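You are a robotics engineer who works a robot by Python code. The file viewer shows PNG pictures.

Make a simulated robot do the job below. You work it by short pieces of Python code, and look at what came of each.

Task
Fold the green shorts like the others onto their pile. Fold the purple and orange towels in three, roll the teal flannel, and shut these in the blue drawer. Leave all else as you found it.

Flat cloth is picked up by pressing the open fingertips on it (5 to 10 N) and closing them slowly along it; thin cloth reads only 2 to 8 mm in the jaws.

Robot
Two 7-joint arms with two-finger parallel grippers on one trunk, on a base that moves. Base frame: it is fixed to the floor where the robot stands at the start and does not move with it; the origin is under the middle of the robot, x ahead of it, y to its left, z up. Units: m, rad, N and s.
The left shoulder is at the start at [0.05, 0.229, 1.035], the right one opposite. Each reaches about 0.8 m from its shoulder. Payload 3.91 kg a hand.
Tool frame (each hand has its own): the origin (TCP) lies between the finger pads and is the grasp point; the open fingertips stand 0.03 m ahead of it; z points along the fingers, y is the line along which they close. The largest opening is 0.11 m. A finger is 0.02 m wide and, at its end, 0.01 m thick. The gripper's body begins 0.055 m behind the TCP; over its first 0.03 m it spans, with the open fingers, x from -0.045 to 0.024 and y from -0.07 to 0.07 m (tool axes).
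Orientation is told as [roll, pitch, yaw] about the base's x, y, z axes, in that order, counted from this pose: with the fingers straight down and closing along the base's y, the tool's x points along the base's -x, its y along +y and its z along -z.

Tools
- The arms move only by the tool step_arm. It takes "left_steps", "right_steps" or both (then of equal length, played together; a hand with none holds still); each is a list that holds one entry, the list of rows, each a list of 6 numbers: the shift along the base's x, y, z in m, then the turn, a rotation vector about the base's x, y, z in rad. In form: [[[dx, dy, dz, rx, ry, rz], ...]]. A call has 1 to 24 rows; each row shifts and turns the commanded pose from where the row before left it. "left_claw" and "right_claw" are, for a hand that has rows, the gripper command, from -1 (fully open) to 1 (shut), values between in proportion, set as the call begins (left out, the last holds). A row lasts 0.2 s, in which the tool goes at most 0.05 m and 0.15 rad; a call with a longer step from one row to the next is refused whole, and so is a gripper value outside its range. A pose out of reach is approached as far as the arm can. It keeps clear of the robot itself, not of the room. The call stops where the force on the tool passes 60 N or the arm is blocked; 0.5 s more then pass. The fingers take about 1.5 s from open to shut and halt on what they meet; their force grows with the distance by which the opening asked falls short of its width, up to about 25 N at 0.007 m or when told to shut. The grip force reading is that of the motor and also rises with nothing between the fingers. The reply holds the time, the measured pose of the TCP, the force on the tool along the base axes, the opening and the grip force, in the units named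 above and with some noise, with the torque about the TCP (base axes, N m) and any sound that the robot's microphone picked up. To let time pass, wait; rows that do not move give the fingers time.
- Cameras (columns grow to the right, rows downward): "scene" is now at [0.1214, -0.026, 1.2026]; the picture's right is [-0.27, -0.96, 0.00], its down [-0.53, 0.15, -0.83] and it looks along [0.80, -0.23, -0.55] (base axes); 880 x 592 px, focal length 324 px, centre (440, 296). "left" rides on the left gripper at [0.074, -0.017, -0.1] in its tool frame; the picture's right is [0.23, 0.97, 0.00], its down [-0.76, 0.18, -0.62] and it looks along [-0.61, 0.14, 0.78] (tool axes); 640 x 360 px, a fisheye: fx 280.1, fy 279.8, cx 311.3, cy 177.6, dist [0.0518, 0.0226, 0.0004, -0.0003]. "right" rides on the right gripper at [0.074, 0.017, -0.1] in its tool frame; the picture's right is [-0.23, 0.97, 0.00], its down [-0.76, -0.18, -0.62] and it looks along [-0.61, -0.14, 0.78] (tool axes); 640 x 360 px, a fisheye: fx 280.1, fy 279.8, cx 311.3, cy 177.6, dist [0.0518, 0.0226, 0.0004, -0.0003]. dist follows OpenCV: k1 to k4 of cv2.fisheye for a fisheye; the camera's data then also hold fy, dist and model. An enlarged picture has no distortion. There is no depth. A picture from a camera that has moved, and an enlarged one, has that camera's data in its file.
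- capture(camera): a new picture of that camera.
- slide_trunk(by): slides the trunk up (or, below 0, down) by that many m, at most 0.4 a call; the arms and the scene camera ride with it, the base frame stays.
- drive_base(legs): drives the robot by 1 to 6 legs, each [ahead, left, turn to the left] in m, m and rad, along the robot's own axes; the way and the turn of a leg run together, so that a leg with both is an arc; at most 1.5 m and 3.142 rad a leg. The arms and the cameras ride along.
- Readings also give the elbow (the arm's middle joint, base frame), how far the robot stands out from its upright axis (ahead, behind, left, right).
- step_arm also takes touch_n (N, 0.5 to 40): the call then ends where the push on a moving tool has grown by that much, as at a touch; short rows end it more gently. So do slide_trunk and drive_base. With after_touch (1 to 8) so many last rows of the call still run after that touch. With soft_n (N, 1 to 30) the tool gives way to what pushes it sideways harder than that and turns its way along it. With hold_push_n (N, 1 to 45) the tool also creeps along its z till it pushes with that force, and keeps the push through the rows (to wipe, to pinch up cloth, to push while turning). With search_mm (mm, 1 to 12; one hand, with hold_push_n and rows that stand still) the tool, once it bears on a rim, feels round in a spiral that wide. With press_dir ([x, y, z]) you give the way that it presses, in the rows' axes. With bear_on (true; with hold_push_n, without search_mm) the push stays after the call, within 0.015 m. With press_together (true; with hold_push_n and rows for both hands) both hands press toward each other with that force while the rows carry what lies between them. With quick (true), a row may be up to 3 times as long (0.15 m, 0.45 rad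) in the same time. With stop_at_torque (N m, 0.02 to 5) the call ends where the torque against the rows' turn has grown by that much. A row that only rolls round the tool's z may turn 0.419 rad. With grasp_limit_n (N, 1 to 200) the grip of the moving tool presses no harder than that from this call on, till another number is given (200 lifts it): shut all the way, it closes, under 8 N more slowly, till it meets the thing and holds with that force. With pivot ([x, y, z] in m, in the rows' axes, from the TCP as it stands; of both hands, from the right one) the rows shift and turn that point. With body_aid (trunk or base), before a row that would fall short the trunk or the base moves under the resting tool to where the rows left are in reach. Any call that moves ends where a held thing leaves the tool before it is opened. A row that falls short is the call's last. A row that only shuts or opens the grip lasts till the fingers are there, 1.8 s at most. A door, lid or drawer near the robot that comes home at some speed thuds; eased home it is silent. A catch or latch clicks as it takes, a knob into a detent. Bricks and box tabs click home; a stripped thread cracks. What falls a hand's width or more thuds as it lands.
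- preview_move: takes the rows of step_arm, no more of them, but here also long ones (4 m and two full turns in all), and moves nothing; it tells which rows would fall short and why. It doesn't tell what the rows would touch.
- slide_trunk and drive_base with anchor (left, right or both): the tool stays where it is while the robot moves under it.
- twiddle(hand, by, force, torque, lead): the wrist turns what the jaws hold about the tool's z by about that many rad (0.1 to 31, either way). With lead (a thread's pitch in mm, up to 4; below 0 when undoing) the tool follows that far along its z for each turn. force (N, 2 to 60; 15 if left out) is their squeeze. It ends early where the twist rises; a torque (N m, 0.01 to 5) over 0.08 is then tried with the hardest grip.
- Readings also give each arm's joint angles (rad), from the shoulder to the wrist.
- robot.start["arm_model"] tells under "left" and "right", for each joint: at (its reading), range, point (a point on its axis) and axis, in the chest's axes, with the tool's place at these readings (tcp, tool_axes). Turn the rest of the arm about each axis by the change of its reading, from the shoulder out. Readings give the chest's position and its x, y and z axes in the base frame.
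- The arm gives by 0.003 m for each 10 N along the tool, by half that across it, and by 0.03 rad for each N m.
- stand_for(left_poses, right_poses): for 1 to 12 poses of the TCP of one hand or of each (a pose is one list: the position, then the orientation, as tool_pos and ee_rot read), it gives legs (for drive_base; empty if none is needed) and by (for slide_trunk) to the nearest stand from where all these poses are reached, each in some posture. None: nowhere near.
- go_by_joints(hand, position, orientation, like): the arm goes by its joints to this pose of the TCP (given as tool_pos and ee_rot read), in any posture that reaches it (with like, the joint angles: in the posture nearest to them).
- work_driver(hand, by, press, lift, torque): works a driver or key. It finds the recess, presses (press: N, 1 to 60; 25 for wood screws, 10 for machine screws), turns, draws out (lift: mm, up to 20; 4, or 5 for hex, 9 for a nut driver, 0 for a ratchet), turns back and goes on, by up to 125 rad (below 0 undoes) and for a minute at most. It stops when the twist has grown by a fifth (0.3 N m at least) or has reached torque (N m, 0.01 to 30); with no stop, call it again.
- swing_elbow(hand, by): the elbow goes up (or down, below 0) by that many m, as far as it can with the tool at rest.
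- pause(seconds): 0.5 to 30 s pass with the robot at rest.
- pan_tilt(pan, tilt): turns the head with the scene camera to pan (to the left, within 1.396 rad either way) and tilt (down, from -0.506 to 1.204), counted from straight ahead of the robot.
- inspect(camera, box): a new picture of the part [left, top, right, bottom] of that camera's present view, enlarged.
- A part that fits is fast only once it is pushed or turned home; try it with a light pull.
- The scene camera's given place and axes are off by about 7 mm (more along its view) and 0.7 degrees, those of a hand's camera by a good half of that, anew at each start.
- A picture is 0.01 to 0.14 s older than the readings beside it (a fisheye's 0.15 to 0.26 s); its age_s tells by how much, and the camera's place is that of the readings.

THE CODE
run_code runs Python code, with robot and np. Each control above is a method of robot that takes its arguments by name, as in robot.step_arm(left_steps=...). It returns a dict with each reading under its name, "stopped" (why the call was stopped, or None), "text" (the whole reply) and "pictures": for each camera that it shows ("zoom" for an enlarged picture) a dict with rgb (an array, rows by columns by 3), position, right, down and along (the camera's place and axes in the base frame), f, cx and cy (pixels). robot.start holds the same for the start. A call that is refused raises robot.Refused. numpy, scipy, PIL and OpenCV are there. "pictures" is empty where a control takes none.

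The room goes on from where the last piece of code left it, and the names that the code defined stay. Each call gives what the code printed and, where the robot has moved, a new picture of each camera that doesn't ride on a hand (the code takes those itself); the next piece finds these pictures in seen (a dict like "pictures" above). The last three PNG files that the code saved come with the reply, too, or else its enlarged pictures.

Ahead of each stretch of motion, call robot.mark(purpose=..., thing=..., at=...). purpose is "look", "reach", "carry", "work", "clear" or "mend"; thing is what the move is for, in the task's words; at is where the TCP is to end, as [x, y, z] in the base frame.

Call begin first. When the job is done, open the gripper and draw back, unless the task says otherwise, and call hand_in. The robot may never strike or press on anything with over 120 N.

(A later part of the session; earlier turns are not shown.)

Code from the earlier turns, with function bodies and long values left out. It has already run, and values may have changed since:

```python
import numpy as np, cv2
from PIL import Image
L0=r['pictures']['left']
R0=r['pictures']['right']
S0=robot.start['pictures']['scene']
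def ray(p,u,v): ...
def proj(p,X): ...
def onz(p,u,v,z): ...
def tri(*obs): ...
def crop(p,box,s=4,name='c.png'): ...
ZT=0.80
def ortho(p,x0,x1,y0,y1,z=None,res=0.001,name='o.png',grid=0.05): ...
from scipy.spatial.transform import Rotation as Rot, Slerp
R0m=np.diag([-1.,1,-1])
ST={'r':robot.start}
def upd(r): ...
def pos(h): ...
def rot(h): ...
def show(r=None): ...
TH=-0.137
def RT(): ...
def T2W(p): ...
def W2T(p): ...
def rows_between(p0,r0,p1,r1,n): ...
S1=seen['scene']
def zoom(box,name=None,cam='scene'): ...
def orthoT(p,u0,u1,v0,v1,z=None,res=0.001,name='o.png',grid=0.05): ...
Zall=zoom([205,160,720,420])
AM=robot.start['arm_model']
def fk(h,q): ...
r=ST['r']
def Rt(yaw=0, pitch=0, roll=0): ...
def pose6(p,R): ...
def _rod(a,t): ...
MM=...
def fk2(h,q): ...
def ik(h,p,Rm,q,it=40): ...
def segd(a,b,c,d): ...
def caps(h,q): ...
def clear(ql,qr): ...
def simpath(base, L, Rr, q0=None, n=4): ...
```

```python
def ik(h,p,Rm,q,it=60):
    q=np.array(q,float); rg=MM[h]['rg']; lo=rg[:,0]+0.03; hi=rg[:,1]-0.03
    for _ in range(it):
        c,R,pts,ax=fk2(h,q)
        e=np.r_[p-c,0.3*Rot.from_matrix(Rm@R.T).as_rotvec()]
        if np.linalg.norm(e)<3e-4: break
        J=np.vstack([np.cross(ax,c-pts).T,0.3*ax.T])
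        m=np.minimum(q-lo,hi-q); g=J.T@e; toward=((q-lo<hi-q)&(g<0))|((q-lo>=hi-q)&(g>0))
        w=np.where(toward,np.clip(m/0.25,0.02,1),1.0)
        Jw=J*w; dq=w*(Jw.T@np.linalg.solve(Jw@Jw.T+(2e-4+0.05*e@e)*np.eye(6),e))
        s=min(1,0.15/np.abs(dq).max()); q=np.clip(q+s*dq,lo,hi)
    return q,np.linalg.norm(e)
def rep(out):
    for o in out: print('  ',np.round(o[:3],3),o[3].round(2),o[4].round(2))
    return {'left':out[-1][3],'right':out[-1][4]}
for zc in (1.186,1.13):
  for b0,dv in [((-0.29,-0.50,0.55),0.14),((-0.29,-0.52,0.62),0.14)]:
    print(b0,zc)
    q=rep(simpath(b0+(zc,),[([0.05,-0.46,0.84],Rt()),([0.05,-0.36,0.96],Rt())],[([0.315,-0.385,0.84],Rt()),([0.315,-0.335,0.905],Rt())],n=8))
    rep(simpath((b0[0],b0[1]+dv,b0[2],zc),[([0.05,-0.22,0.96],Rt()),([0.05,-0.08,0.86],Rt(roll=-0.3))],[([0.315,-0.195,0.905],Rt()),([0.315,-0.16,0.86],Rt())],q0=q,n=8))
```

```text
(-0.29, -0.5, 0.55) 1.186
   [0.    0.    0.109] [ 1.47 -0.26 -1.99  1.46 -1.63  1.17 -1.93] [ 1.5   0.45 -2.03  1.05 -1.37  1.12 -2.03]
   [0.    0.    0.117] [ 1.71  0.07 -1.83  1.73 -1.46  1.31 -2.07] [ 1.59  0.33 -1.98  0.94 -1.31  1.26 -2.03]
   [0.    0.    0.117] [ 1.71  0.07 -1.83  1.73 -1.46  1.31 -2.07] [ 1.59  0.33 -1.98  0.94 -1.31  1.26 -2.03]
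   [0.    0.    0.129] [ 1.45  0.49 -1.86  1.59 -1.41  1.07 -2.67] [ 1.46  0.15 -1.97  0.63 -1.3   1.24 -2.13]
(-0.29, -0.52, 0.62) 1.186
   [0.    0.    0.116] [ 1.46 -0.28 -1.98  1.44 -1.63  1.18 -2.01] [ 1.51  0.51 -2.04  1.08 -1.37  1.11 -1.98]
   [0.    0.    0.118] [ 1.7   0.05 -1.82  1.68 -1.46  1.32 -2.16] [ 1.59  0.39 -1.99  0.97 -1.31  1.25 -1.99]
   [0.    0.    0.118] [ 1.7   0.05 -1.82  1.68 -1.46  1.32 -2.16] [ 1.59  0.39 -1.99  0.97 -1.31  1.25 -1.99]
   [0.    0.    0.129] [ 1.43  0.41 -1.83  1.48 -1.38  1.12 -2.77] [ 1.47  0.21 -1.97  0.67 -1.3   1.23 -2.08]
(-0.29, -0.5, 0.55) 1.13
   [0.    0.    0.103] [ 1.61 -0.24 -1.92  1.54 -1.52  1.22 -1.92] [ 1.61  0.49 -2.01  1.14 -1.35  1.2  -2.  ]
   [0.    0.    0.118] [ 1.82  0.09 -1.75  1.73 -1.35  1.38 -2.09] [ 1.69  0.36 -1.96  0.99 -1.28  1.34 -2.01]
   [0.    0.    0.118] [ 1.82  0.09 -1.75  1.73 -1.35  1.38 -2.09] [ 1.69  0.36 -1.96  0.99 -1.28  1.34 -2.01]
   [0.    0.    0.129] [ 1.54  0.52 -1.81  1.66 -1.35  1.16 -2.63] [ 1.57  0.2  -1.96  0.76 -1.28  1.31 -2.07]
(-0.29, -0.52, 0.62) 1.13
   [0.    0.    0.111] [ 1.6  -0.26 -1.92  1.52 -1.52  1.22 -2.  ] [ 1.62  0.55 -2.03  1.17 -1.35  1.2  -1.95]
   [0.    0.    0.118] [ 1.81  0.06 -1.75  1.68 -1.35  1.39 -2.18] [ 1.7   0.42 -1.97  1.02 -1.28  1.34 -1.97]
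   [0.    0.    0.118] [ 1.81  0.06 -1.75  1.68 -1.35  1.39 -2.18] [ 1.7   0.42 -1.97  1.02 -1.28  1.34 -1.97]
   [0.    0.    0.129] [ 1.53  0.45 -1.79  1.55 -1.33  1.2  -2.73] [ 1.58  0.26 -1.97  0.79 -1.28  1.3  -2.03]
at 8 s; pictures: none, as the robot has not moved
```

```python
from scipy.interpolate import PchipInterpolator
def cl(w): return float(np.clip(1-2*w/0.11,-1,1))
def tp(h): return W2T(pos(h))
def mk(purpose,thing,p): robot.mark(purpose=purpose,thing=thing,at=[round(float(x),3) for x in T2W(p)])
def plan(left=None,right=None,v=0.04,w=0.12,n=None,ease=True):
    W={h:[(tp(h),rot(h))]+[(np.array(p,float),R) for p,R in P] for h,P in (('left',left),('right',right)) if P}
    K=max(len(x) for x in W.values()); assert all(len(x)==K for x in W.values())
    seg=np.array([max(max(np.linalg.norm(x[k+1][0]-x[k][0])/v,(x[k+1][1]*x[k][1].inv()).magnitude()/w) for x in W.values()) for k in range(K-1)])+1e-3
    T=np.r_[0,np.cumsum(seg)]; N=n or max(2,int(np.ceil(T[-1]))+(2 if ease else 0))
    while True:
        sp=np.ones(N)
        if ease and N>=4: sp[0]=sp[-1]=0.4; sp[1]=sp[-2]=0.8
        s=np.clip(np.r_[0,np.cumsum(sp)]/sp.sum()*T[-1],0,T[-1]); out={}; ok=True
        for h,x in W.items():
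            P=T2W(PchipInterpolator(T,np.array([a for a,_ in x]))(s)); Rs=Slerp(T,Rot.concatenate([b for _,b in x]))(s)
            rows=np.c_[np.diff(P,axis=0),(Rs[1:]*Rs[:-1].inv()).as_rotvec()]
            if np.linalg.norm(rows[:,:3],axis=1).max()>0.049 or np.linalg.norm(rows[:,3:],axis=1).max()>0.148: ok=False
            out[h]=rows.tolist()
        if ok: return out
        N+=1
def run(rows,lc=None,rc=None,hold=0,**kw):
    rows={h:x+[[0.]*6]*hold for h,x in rows.items()}
    N=len(next(iter(rows.values()))); parts=int(np.ceil(N/24)); m=int(np.ceil(N/parts))
    for i in range(parts):
        a={h+'_steps':[x[i*m:(i+1)*m]] for h,x in rows.items()}
        if i==0:
            if lc is not None: a['left_claw']=lc
            if rc is not None: a['right_claw']=rc
        r=upd(robot.step_arm(**a,**kw))
        if r['stopped']: break
    return r
def go(left=None,right=None,v=0.04,w=0.12,n=None,lc=None,rc=None,hold=0,ease=True,quiet=False,**kw):
    r=run(plan(left,right,v,w,n,ease),lc,rc,hold,**kw)
    if not quiet: show(r)
    return r
def prev(left=None,right=None,**k):
    rows=plan(left,right,**k); N=len(next(iter(rows.values())))
    if N>24: rows=plan(left,right,v=1,w=10,n=24) if False else {h:[np.r_[np.sum(np.array(x[i:i+2])[:,:3],0),Rot.from_rotvec(np.array(x[i:i+2])[:,3:].sum(0)).as_rotvec()].tolist() for i in range(0,N,2)] for h,x in rows.items()}
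    print(robot.preview_move(**{h+'_steps':[x] for h,x in rows.items()})['text'])
def base():
    x,y,a=ST['r']['robot x, y, heading']; p=W2T([x,y,0]); return np.array([p[0],p[1],a-TH,ST['r']['chest position'][2]])
def drive(*targets,**kw):
    b=base()[:3].copy(); legs=[]
    for t in targets:
        da=t[2]-b[2]; d=Rot.from_euler('z',-(b[2]+da/2)).apply([t[0]-b[0],t[1]-b[1],0])/np.sinc(da/2/np.pi)
        legs.append([float(d[0]),float(d[1]),float(da)]); b=np.array(t[:3],float)
    r=upd(robot.drive_base(legs=legs,**kw)); print('base',base(),r['stopped'],r['t']); return r
def cap(c,name=None):
    p=robot.capture(camera=c)['pictures'][c]
    if name: Image.fromarray(p['rgb']).save(name)
    return p
mk('reach','green shorts',[0.05,-0.46,0.90])
drive((-0.29,-0.50,0.55))
Lw=[([0.05,-0.462,0.90],Rt())]; Rw=[([0.315,-0.385,0.90],Rt())]
prev(Lw,Rw)
S2=cap('scene')
```

```text
base [-0.2894 -0.4936  0.559   1.1861] None 10.4
every row is in reach
at 10 s; pictures: scene
```

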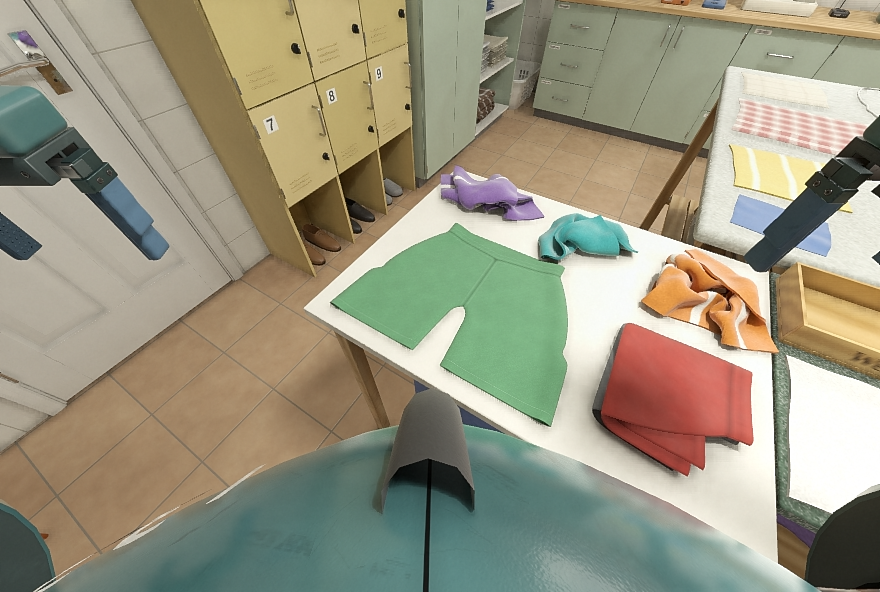

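```python
Z2=zoom([290,160,790,490])
r=go([([0.03,-0.40,0.98],Rt(0.1)),([0.05,-0.462,0.90],Rt())],[([0.27,-0.45,0.98],Rt(0.1)),([0.315,-0.385,0.90],Rt())],v=0.045,lc=cl(0.05),rc=cl(0.05))
print(r['text'])
L1=cap('left','l.png'); R1=cap('right','r.png')
Image.fromarray(Z2['rgb']).save('z2.png')
```

```text
left tab [ 0.0503 -0.4627  0.9001] rot [ 0.003  0.002 -0.135] F [0.1, 0.7, 0.2] gap 0.0496 0.1
right tab [ 0.3144 -0.3844  0.8996] rot [ 0.     0.    -0.134] F [-0.1, 0.0, -0.1] gap 0.0505 0.0
stopped None t 13.8
t: 13.8
left_tool_pos: [0.5229, -0.3383, 0.9001]
left_ee_rot: [0.003, 0.002, -0.135]
left_ft_force: [0.1, 0.7, 0.2]
left_moment: [-0.09, 0.02, 0.0]
left_finger_gap: 0.0496
left_finger_force: 0.1
left_joint angles: [1.662, -0.293, -1.951, 1.524, -1.456, 1.175, -1.923]
left_elbow: [0.4442, -0.0721, 1.2038]
right_tool_pos: [0.7953, -0.2968, 0.8996]
right_ee_rot: [0.0, 0.0, -0.134]
right_ft_force: [-0.1, 0.0, -0.1]
right_moment: [0.0, 0.0, 0.0]
right_finger_gap: 0.0505
right_finger_force: 0.0
right_joint angles: [1.609, 0.543, -1.981, 1.19, -1.386, 1.223, -1.976]
right_elbow: [0.6329, -0.5302, 1.188]
left joints allow a turn about the tool's z of: [1.047, -4.887]
right joints allow a turn about the tool's z of: [5.061, -1.047]
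trunk travel left (down, up): [-0.406, 0.097]
robot x, y, heading: [0.1823, -0.3229, 0.424]
stands out: [0.62, 0.3, 0.3, 0.44]
chest position: [0.1832, -0.3231, 1.1856]
chest axes: [[0.9117, 0.4109, 0.0], [-0.4109, 0.9117, 0.0], [0.0, 0.0, 1.0]]
head pan, tilt: [-0.002, 0.901]
at 14 s; pictures: scene, l.png, r.png, z2.png
```

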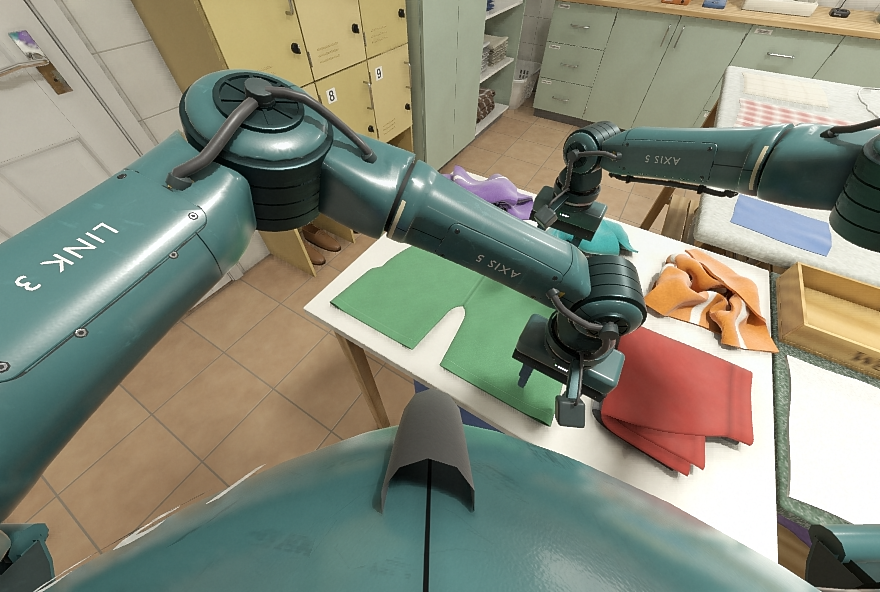

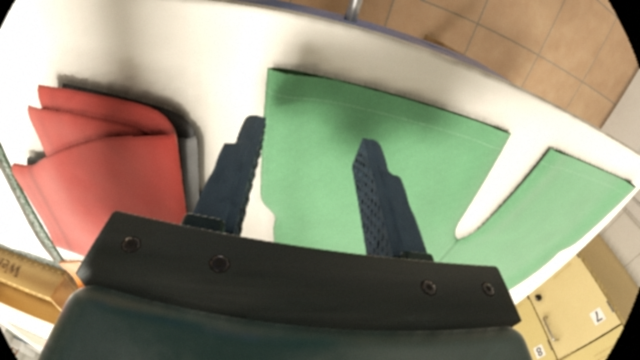

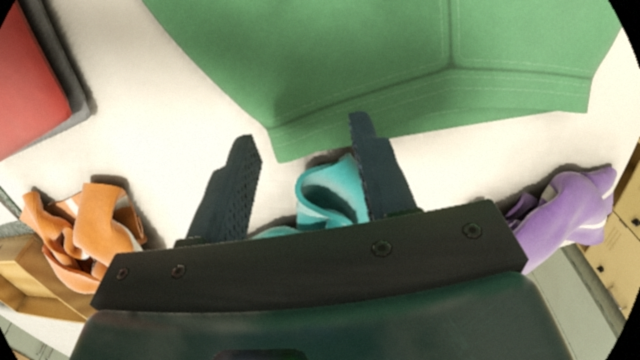

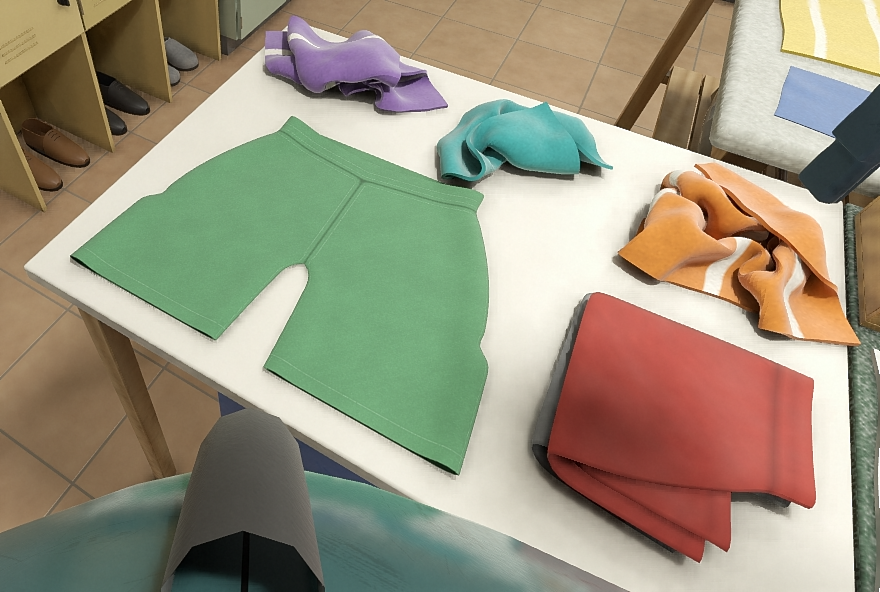

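```python
from scipy.optimize import least_squares
CAL={c:np.zeros(6) for c in ('scene','left','right')}
def fix(p,c,x=None):
    x=CAL[c] if x is None else x
    A=np.array([p['right'],p['down'],p['along']]).T; B=A@Rot.from_rotvec(x[3:]).as_matrix()
    q=dict(p); q['position']=p['position']+A@x[:3]; q['right'],q['down'],q['along']=B.T; return q
OBS={'LL':[(Z2,'scene',71,257),(L1,'left',634,186),(S1,'scene',248,384.5),(S0,'scene',308,360),(L0,'left',308,128)],
 'RR':[(Z2,'scene',460,472),(L1,'left',269,69),(S1,'scene',522,383),(L0,'left',32,51),(R0,'right',260,220)],
 'iL':[(Z2,'scene',217,337),(L1,'left',550,149),(S0,'scene',425,350),(L0,'left',174,87)],
 'iR':[(Z2,'scene',265,367),(L1,'left',510,133),(S0,'scene',458,347),(L0,'left',138,75),(R0,'right',405,209)],
 'cr':[(Z2,'scene',301,264),(L1,'left',456,239),(S1,'scene',392,320)],
 'wL':[(Z2,'scene',291,116),(R1,'right',587,112),(S1,'scene',341,242),(S0,'scene',370,261)],
 'wR':[(Z2,'scene',484,194),(R1,'right',278,163),(S1,'scene',460,244),(S0,'scene',474,256)],
 'j':[(Z2,'scene',362,180),(R1,'right',452,66),(S1,'scene',397,261)],
 'tNL':[(Z2,'scene',24,267),(S1,'scene',218,407),(S0,'scene',278,382),(L0,'left',345,114),(R0,'right',578,171)],
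 'tNR':[(S1,'scene',706,404),(S0,'scene',720,337),(R0,'right',85,205)],
 'tFR':[(S1,'scene',596,188),(Z2,'scene',843,203)]}
def bundle(OBS,zs={}):
    names=list(OBS); X0=np.array([tri(*[(p,u,v) for p,c,u,v in OBS[n]])[0] for n in names])
    def res(x):
        cal=dict(zip(('scene','left','right'),x[:18].reshape(3,6))); X=x[18:].reshape(-1,3); e=[]
        for n,P in zip(names,X):
            for p,c,u,v in OBS[n]:
                sig=np.hypot(1.0,p['f']*0.002/np.linalg.norm(P-p['position']))
                e+=list((proj(fix(p,c,cal[c]),P)-[u,v])/sig)
            if n in zs: e.append((P[2]-zs[n])/0.0015)
        e+=list(cal['scene']/np.array([.005,.005,.008,.009,.009,.009]))
        for c in ('left','right'): e+=list(cal[c]/np.array([.003,.003,.004,.006,.006,.006]))
        return np.array(e)
    s=least_squares(res,np.r_[np.zeros(18),X0.ravel()],loss='soft_l1',x_scale=0.01)
    for c,x in zip(('scene','left','right'),s.x[:18].reshape(3,6)): CAL[c]=x; print(c,x)
    print('rms',np.sqrt(np.mean(s.fun**2)))
    PT={n:W2T(P) for n,P in zip(names,s.x[18:].reshape(-1,3))}
    for n in PT: print(n,PT[n])
    return PT
PT=bundle(OBS)
```

```text
scene [ 0.0009 -0.0057  0.0064  0.0029  0.0107  0.0036]
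left [-0.0014 -0.0036  0.0005  0.0019 -0.0031  0.0001]
right [ 0.0062  0.0004 -0.0025  0.0011  0.0042 -0.0018]
rms 0.4480366692953162
LL [ 0.0266 -0.0567  0.828 ]
RR [ 0.0302 -0.4972  0.824 ]
iL [ 0.029  -0.2475  0.8232]
iR [ 0.0277 -0.3042  0.8231]
cr [ 0.1584 -0.2739  0.8178]
wL [ 0.3537 -0.147   0.8345]
wR [ 0.3557 -0.4119  0.8283]
j [ 0.3072 -0.2752  0.8216]
tNL [-0.0068 -0.0171  0.8195]
tNR [-0.0067 -0.7888  0.8137]
tFR [ 0.5183 -0.7574  0.8615]
at 14 s; pictures: none, as the robot has not moved
```

```python
del OBS['tFR']; ZT=0.815
mk('reach','green shorts',[0.055,-0.461,0.85])
r=go([([0.056,-0.461,0.866],Rt())],[([0.326,-0.380,0.866],Rt())],v=0.02,n=3)
r=go([([0.056,-0.461,0.836],Rt())],[([0.326,-0.380,0.836],Rt())],n=8,ease=False,touch_n=3)
print(r['text'][:300])
Z6=[0.]*6
r=upd(robot.step_arm(left_steps=[[Z6]*4],right_steps=[[Z6]*4],hold_push_n=7)); show()
L2=cap('left','l.png'); R2=cap('right','r.png')
```

```text
left tab [ 0.0551 -0.4606  0.8658] rot [-0.005 -0.004 -0.143] F [-0.2, -0.1, 0.2] gap 0.0496 0.1
right tab [ 0.3257 -0.3805  0.8654] rot [-0.001  0.002 -0.141] F [0.0, 0.4, 0.2] gap 0.0505 0.1
stopped None t 14.9
left tab [ 0.056  -0.4613  0.8514] rot [-0.002 -0.003 -0.134] F [0.2, 0.4, 1.9] gap 0.0496 0.1
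right tab [ 0.3259 -0.3797  0.851 ] rot [-0.001  0.    -0.141] F [0.2, -0.2, 0.3] gap 0.0505 0.1
stopped stopped in row 6 (left hand): the force on the tool changed by as much as was asked; the commanded pose now lies on the row's line, as far along as the tool got t 16.6
t: 16.6
left_tool_pos: [0.5288, -0.3377, 0.8514]
left_ee_rot: [-0.002, -0.003, -0.134]
left_ft_force: [0.2, 0.4, 1.9]
left_moment: [0.0, 0.02, 0.0]
left_finger_gap: 0.0496
left_finger_force: 0.1
left_joint angles: [1.497, -0.293, -1.977, 1.442, -1.597, 1.176, -1.944]
left_elbow: [0.4429, -0.0718, 1.
left tab [ 0.0559 -0.4613  0.8509] rot [ 0.    -0.007 -0.135] F [0.6, 0.5, 7.0] gap 0.0496 0.1
right tab [ 0.3262 -0.3799  0.8484] rot [ 0.    -0.003 -0.141] F [-1.2, -1.2, 7.2] gap 0.0505 0.1
stopped None t 17.5
at 18 s; pictures: scene, l.png, r.png
```

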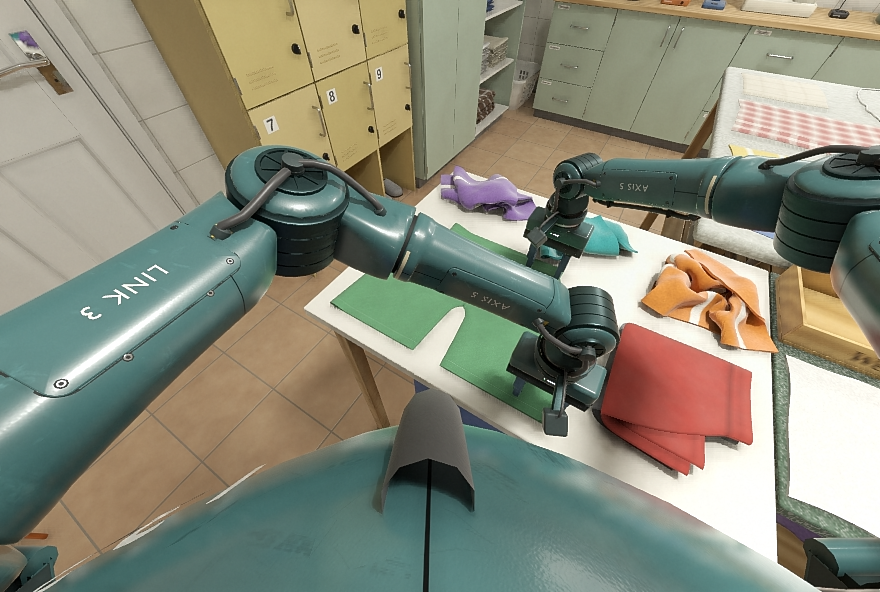

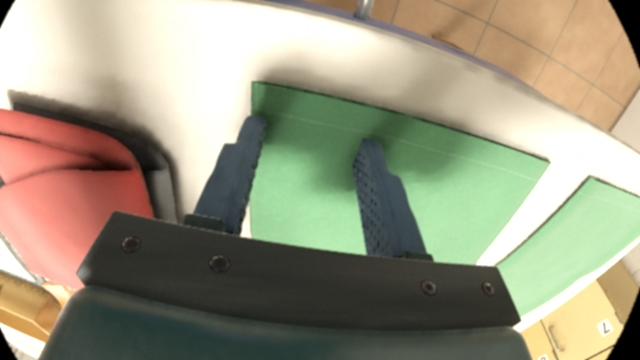

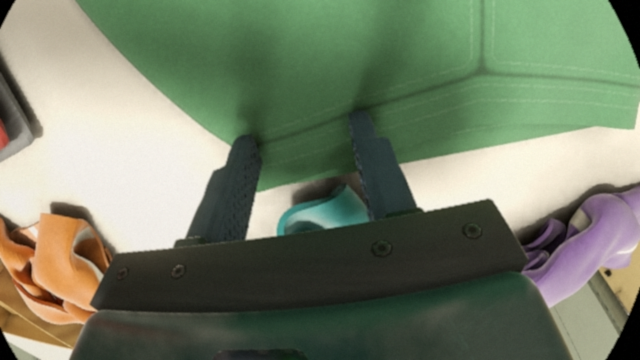

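```python
def pinch(hands,ws=(0.034,0.018,0.0),push=7,shift=None):
    for i,w_ in enumerate(ws):
        a={}
        for h in hands:
            n=2 if w_>0 else 4
            rows=[list(Z6) for _ in range(n)]
            if shift is not None:
                d=RT().apply(np.array(shift[h],float))/len(ws)/2
                rows[0][:3]=rows[1][:3]=[float(x) for x in d]
            a[h+'_steps']=[rows]; a[h+'_claw']=cl(w_)
        r=upd(robot.step_arm(**a,hold_push_n=push))
        print([(h,r[h+'_finger_gap'],r[h+'_finger_force'],r[h+'_ft_force'],r[h+'_tool_pos'][2]) for h in hands],r['stopped'])
    return r
pinch(['left','right'])
L2=cap('left','l.png'); R2=cap('right','r.png')
```

```text
[('left', 0.0325, 0.7, [0.9, 2.4, 7.0], 0.8508), ('right', 0.0345, 0.2, [-1.3, -0.2, 6.6], 0.8486)] None
[('left', 0.0168, 2.2, [1.8, 1.4, 6.9], 0.8509), ('right', 0.0162, 1.6, [-1.4, -0.8, 6.9], 0.8486)] None
[('left', 0.0096, 25.1, [1.5, 1.4, 7.3], 0.851), ('right', 0.0058, 18.6, [-2.5, 1.1, 6.8], 0.8497)] None
at 22 s; pictures: scene, l.png, r.png
```

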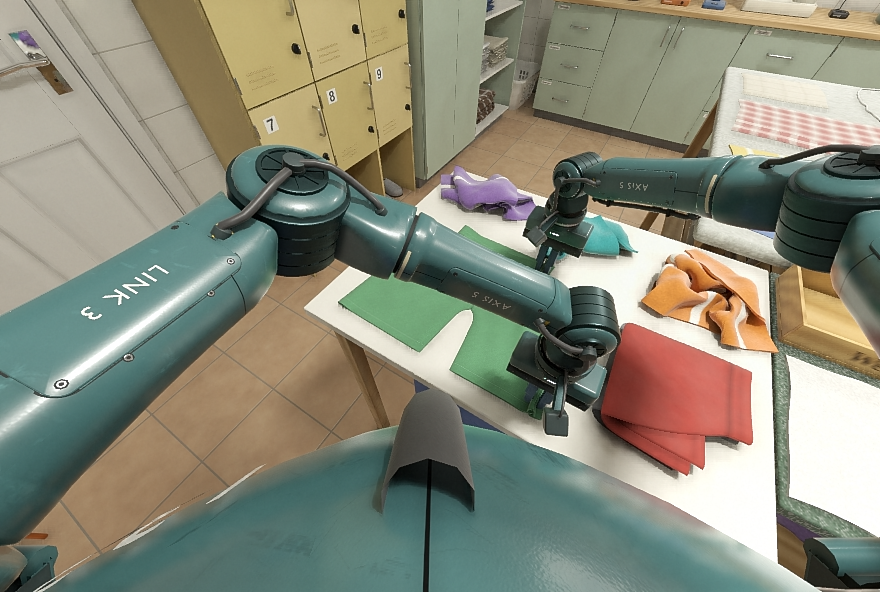

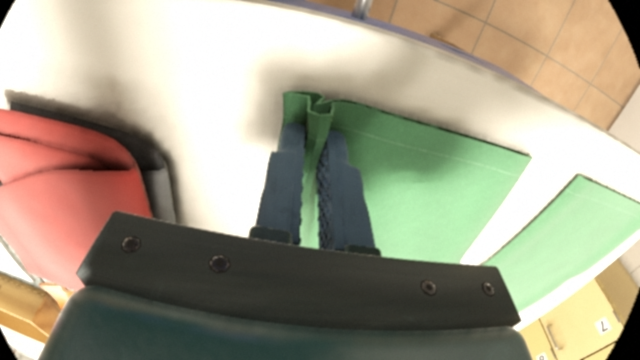

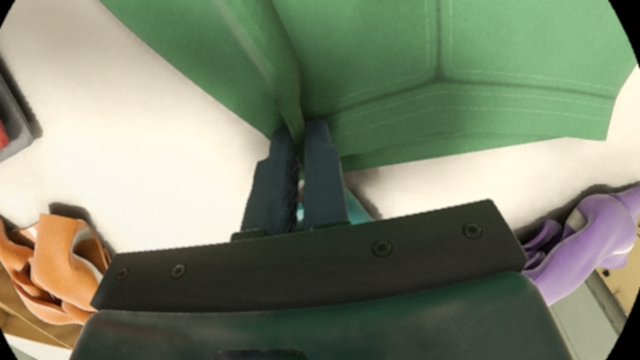

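```python
def P_(p,c,u,v,z): return W2T(onz(fix(p,c),u,v,z))
S3=seen['scene']
print('junction',P_(R2,'right',437,81,0.821),'seam',P_(R2,'right',441,2,0.821),'wL',P_(R2,'right',606,140,0.826))
print('iR',P_(L2,'left',530,156,0.822),'iL',P_(L2,'left',578,175,0.822))
for n,q in dict(LL=(338,303),iL=(421,351),iR=(449,369),cr=(470,309),wL=(463,226)).items(): print(n,P_(S3,'scene',*q,0.824))
crop(L2,(240,60,400,200),5,'a.png');crop(R2,(220,50,400,200),5,'b.png')
```

```text
junction [ 0.3071 -0.3009  0.821 ] seam [ 0.2684 -0.2973  0.821 ] wL [ 0.3645 -0.1611  0.826 ]
iR [ 0.029  -0.3228  0.822 ] iL [ 0.03   -0.2594  0.822 ]
LL [ 0.0346 -0.0677  0.824 ]
iL [ 0.0318 -0.2621  0.824 ]
iR [ 0.0281 -0.3207  0.824 ]
cr [ 0.1565 -0.2917  0.824 ]
wL [ 0.3643 -0.1614  0.824 ]
at 22 s; pictures: a.png, b.png
```

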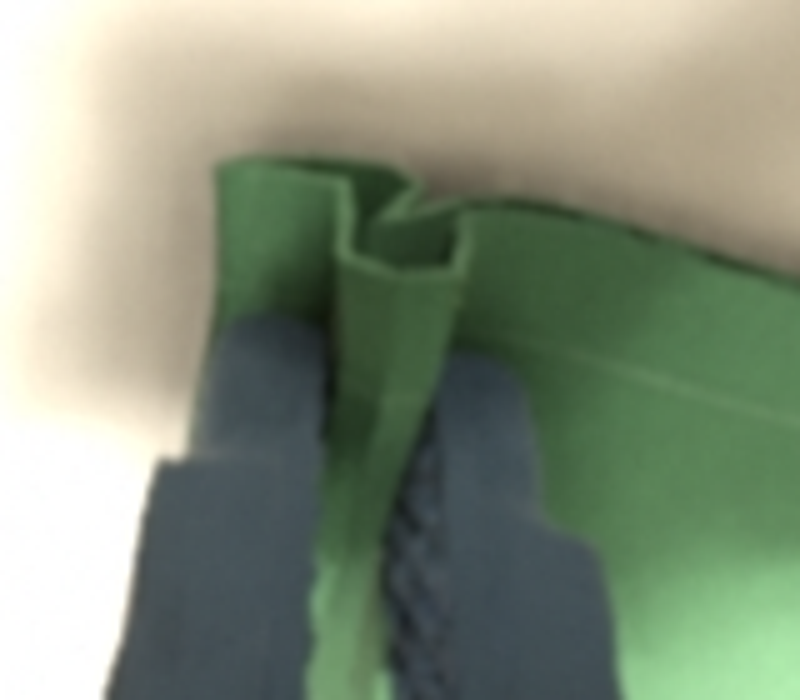

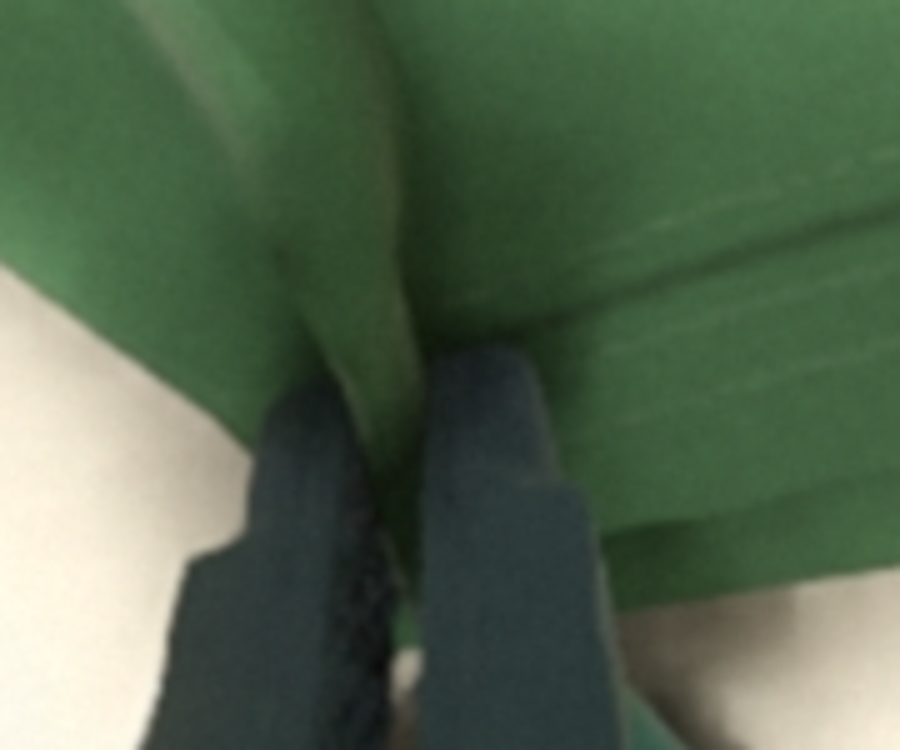

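```python
def tip(p,R,d=0.03):
    # TCP pose (table frame) that puts the fingertips' middle at p
    z=(RT().inv()*R).apply([0,0,-1.]); return (np.array(p,float)-d*z,R)
mk('work','green shorts',[0.06,-0.125,0.865])
r=go([([0.056,-0.428,0.922],Rt()),([0.056,-0.350,0.978],Rt())],[([0.326,-0.372,0.877],Rt()),([0.326,-0.357,0.897],Rt())],v=0.025)
b=base(); drive((b[0],b[1]+0.115,b[2])); show()
L2=cap('left','l.png'); R2=cap('right','r.png')
```

```text
left tab [ 0.0559 -0.35    0.9751] rot [-0.002  0.004 -0.14 ] F [1.1, -0.1, -0.5] gap 0.009 24.2
right tab [ 0.3268 -0.3586  0.893 ] rot [-0.002  0.    -0.14 ] F [-1.4, 0.1, -0.2] gap 0.0055 17.8
stopped None t 24.1
base [-0.2898 -0.3818  0.562   1.1855] None 26.0
left tab [ 0.0573 -0.2361  0.9746] rot [-0.002  0.004 -0.142] F [1.2, -0.1, -0.3] gap 0.009 24.1
right tab [ 0.3282 -0.2455  0.8927] rot [-0.002  0.    -0.141] F [-0.8, 0.1, 0.1] gap 0.0055 18.0
stopped None t 26.0
at 26 s; pictures: scene, l.png, r.png
```

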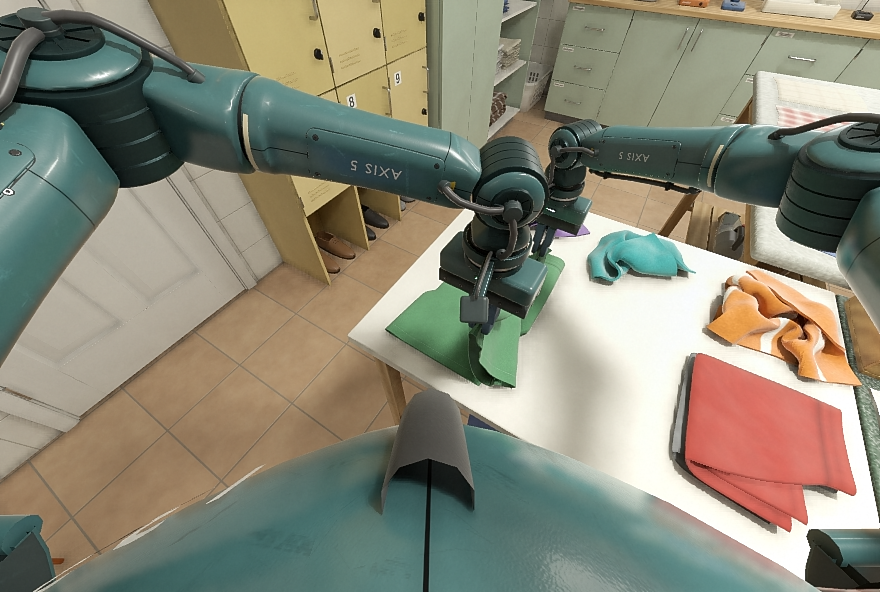

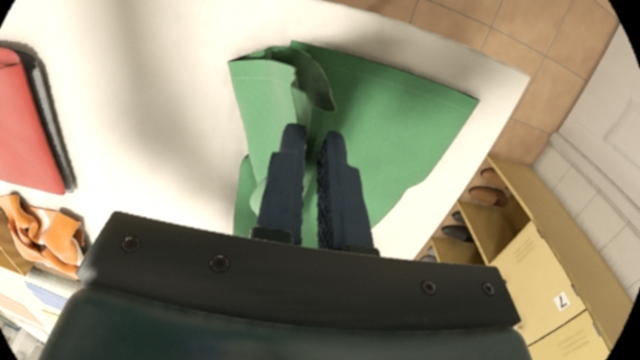

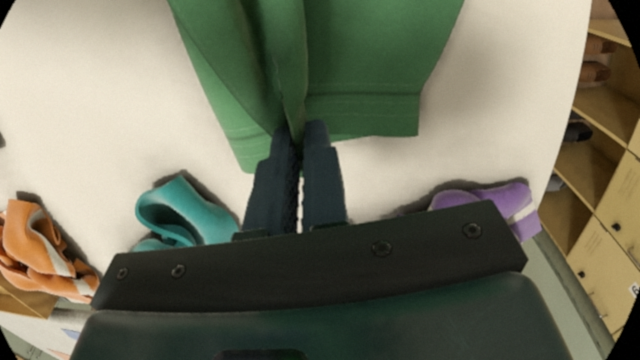

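```python
print('wL',P_(R2,'right',417,136,0.826),'LL',P_(L2,'left',479,100,0.824),'iL',P_(L2,'left',292,41,0.822))
Lw=[tip([0.058,-0.168,0.90],Rt(roll=-0.2)),tip([0.061,-0.128,0.838],Rt(roll=-0.45))]
Rw=[tip([0.330,-0.229,0.852],Rt(roll=-0.08)),tip([0.332,-0.219,0.836],Rt(roll=-0.15))]
prev(Lw,Rw)
r=go(Lw,Rw,v=0.022)
L2=cap('left','l.png'); R2=cap('right','r.png')
```

```text
wL [ 0.3656 -0.1687  0.826 ] LL [ 0.0351 -0.0669  0.824 ] iL [ 0.0309 -0.2619  0.822 ]
every row is in reach
left tab [ 0.0611 -0.1149  0.8652] rot [-0.447 -0.001 -0.136] F [1.0, -0.6, 0.5] gap 0.0087 24.0
right tab [ 0.3311 -0.2145  0.8661] rot [-0.147 -0.002 -0.142] F [-1.2, 0.4, 0.1] gap 0.0055 17.5
stopped None t 28.8
at 29 s; pictures: scene, l.png, r.png
```

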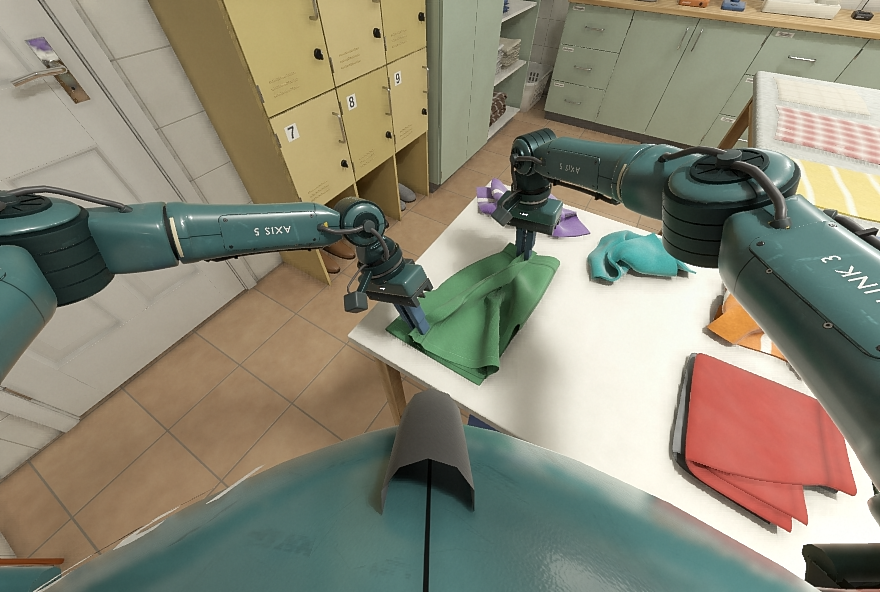

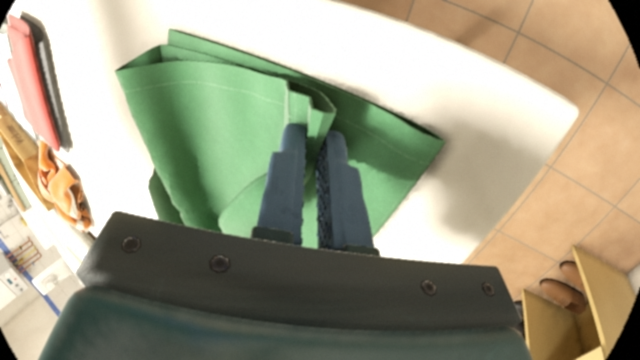

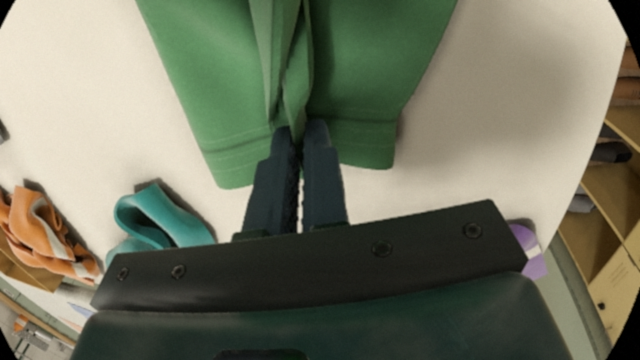

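```python
Z=zoom([370,220,590,400],'z1.png')
crop(L2,(100,10,460,250),3,'a.png');crop(R2,(120,0,480,240),3,'b.png')
```

```text
at 29 s; pictures: z1.png, a.png, b.png
```

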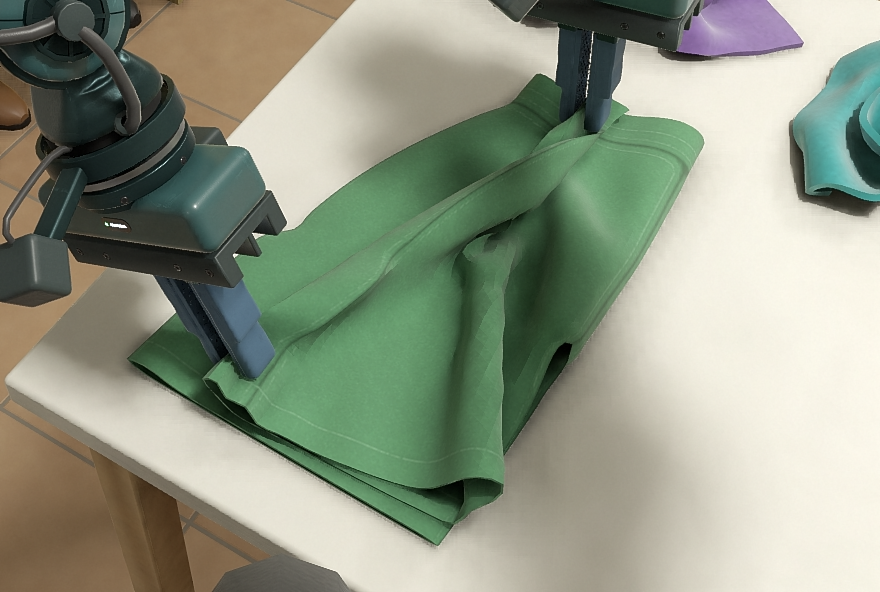

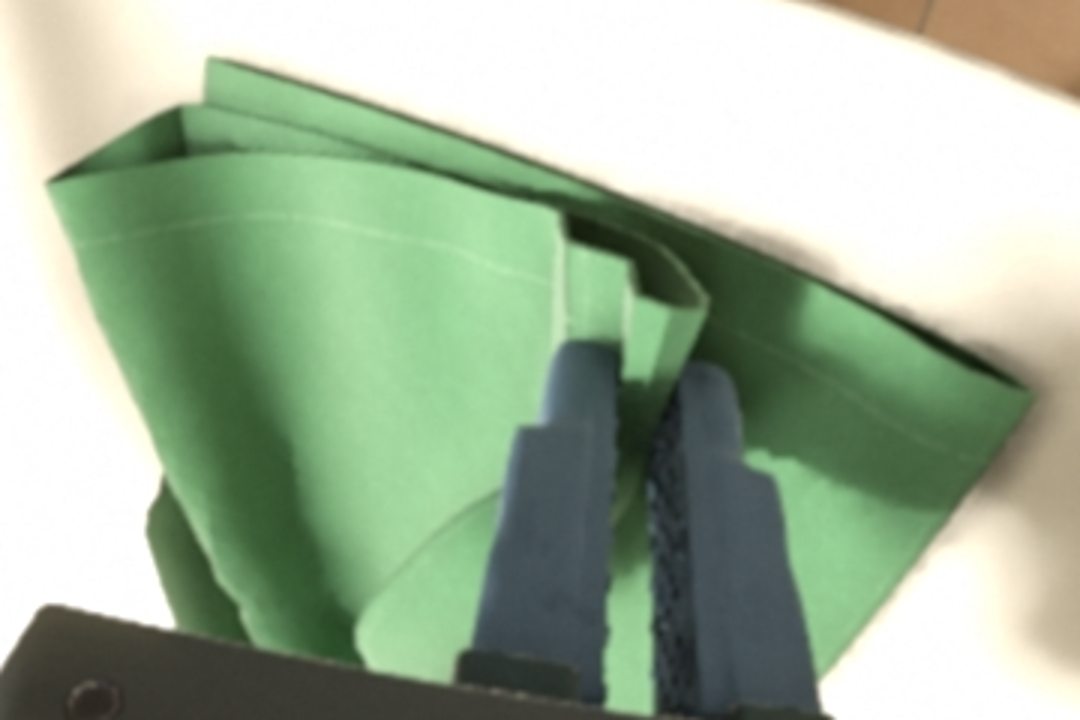

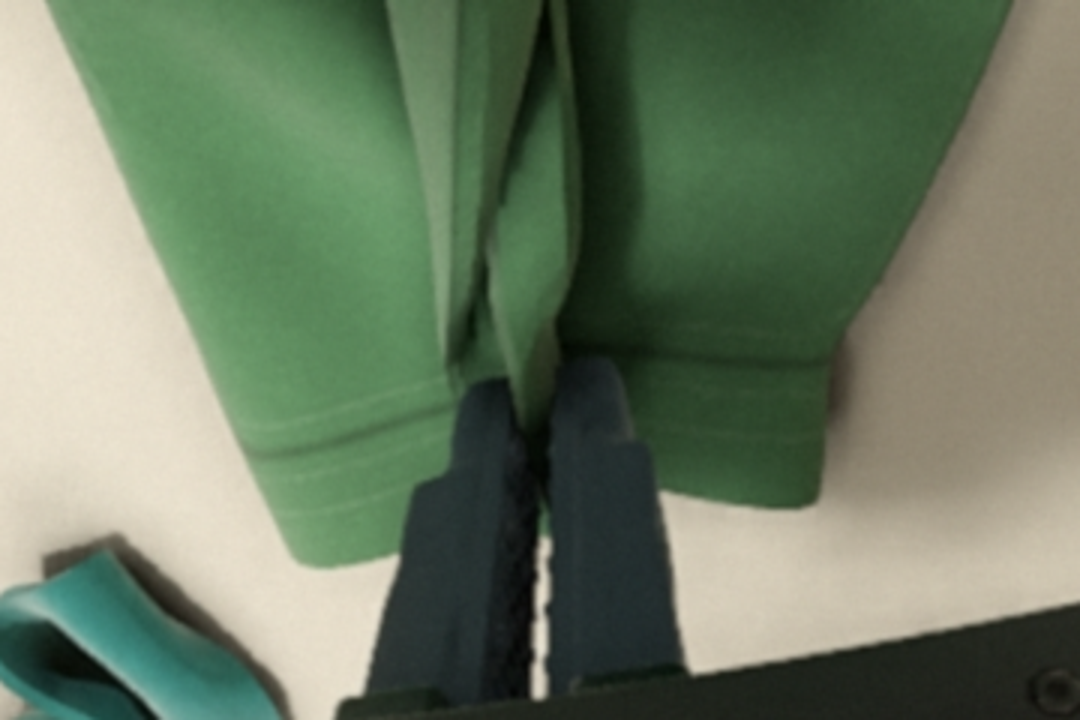

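```python
mk('clear','green shorts',[0.06,0.0,0.96])
r=run({'left':[Z6]*3,'right':[Z6]*3},lc=cl(0.035),rc=cl(0.035))
Lw=[tip([0.061,-0.080,0.842],Rt(roll=-0.3)),tip([0.06,-0.04,0.87],Rt(roll=-0.15)),tip([0.05,0.02,0.95],Rt())]
Rw=[tip([0.332,-0.172,0.842],Rt(roll=0.12)),tip([0.328,-0.15,0.88],Rt(roll=0.25)),tip([0.30,-0.27,0.97],Rt(roll=0.1))]
r=go(Lw,Rw,v=0.03)
Z=zoom([370,220,590,400],'z1.png')
L2=cap('left','l.png'); R2=cap('right','r.png')
```

```text
left tab [0.0494 0.0203 0.9801] rot [ 0.002 -0.002 -0.134] F [0.1, 0.0, 0.3] gap 0.0348 0.0
right tab [ 0.2995 -0.2728  1.    ] rot [ 0.098 -0.002 -0.136] F [0.2, 0.1, -0.1] gap 0.0345 0.1
stopped None t 32.7
at 33 s; pictures: scene, z1.png, l.png, r.png
```

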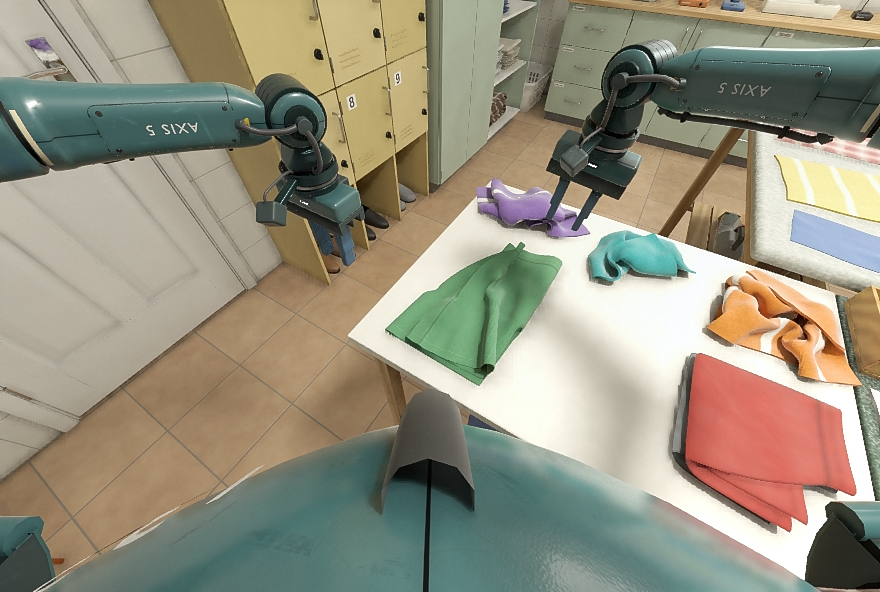

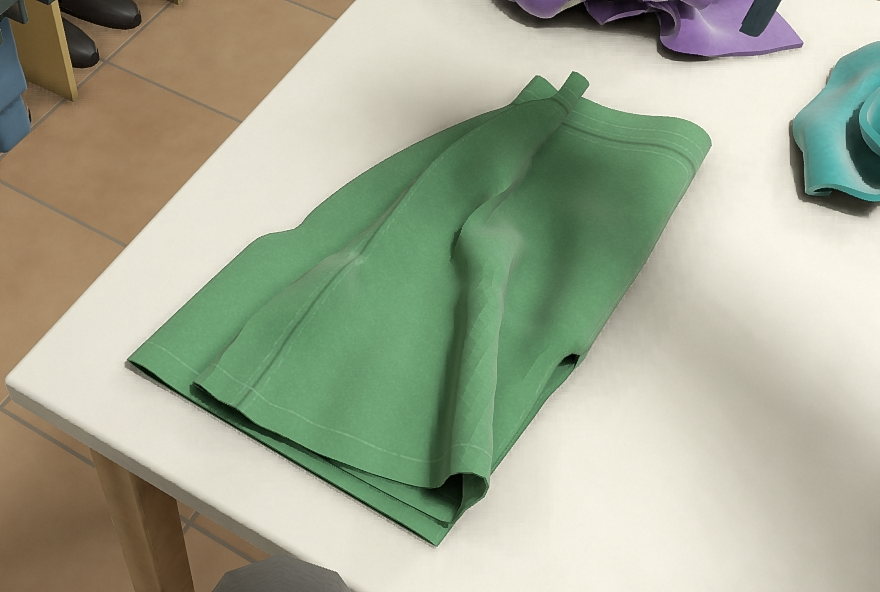

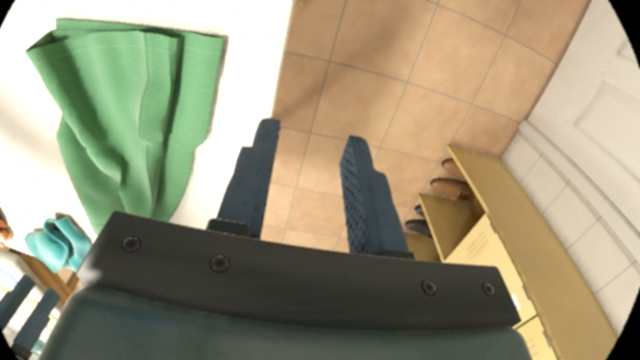

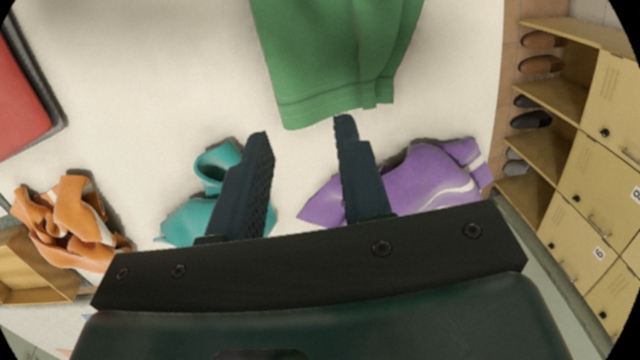

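```python
orthoT(fix(Z,'scene'),-0.02,0.42,-0.36,0.0,z=0.828,res=0.0005,name='o.png',grid=0.05);
orthoT(fix(L2,'left'),-0.02,0.42,-0.36,0.0,z=0.828,res=0.0005,name='o2.png',grid=0.05);
a=np.hstack([np.array(Image.open('o.png')),np.array(Image.open('o2.png'))]); Image.fromarray(a).save('o.png')
Za=zoom([380,300,510,390],'z1.png'); Zb=zoom([450,232,570,315],'z2.png')
```

```text
at 33 s; pictures: o.png, z1.png, z2.png
```

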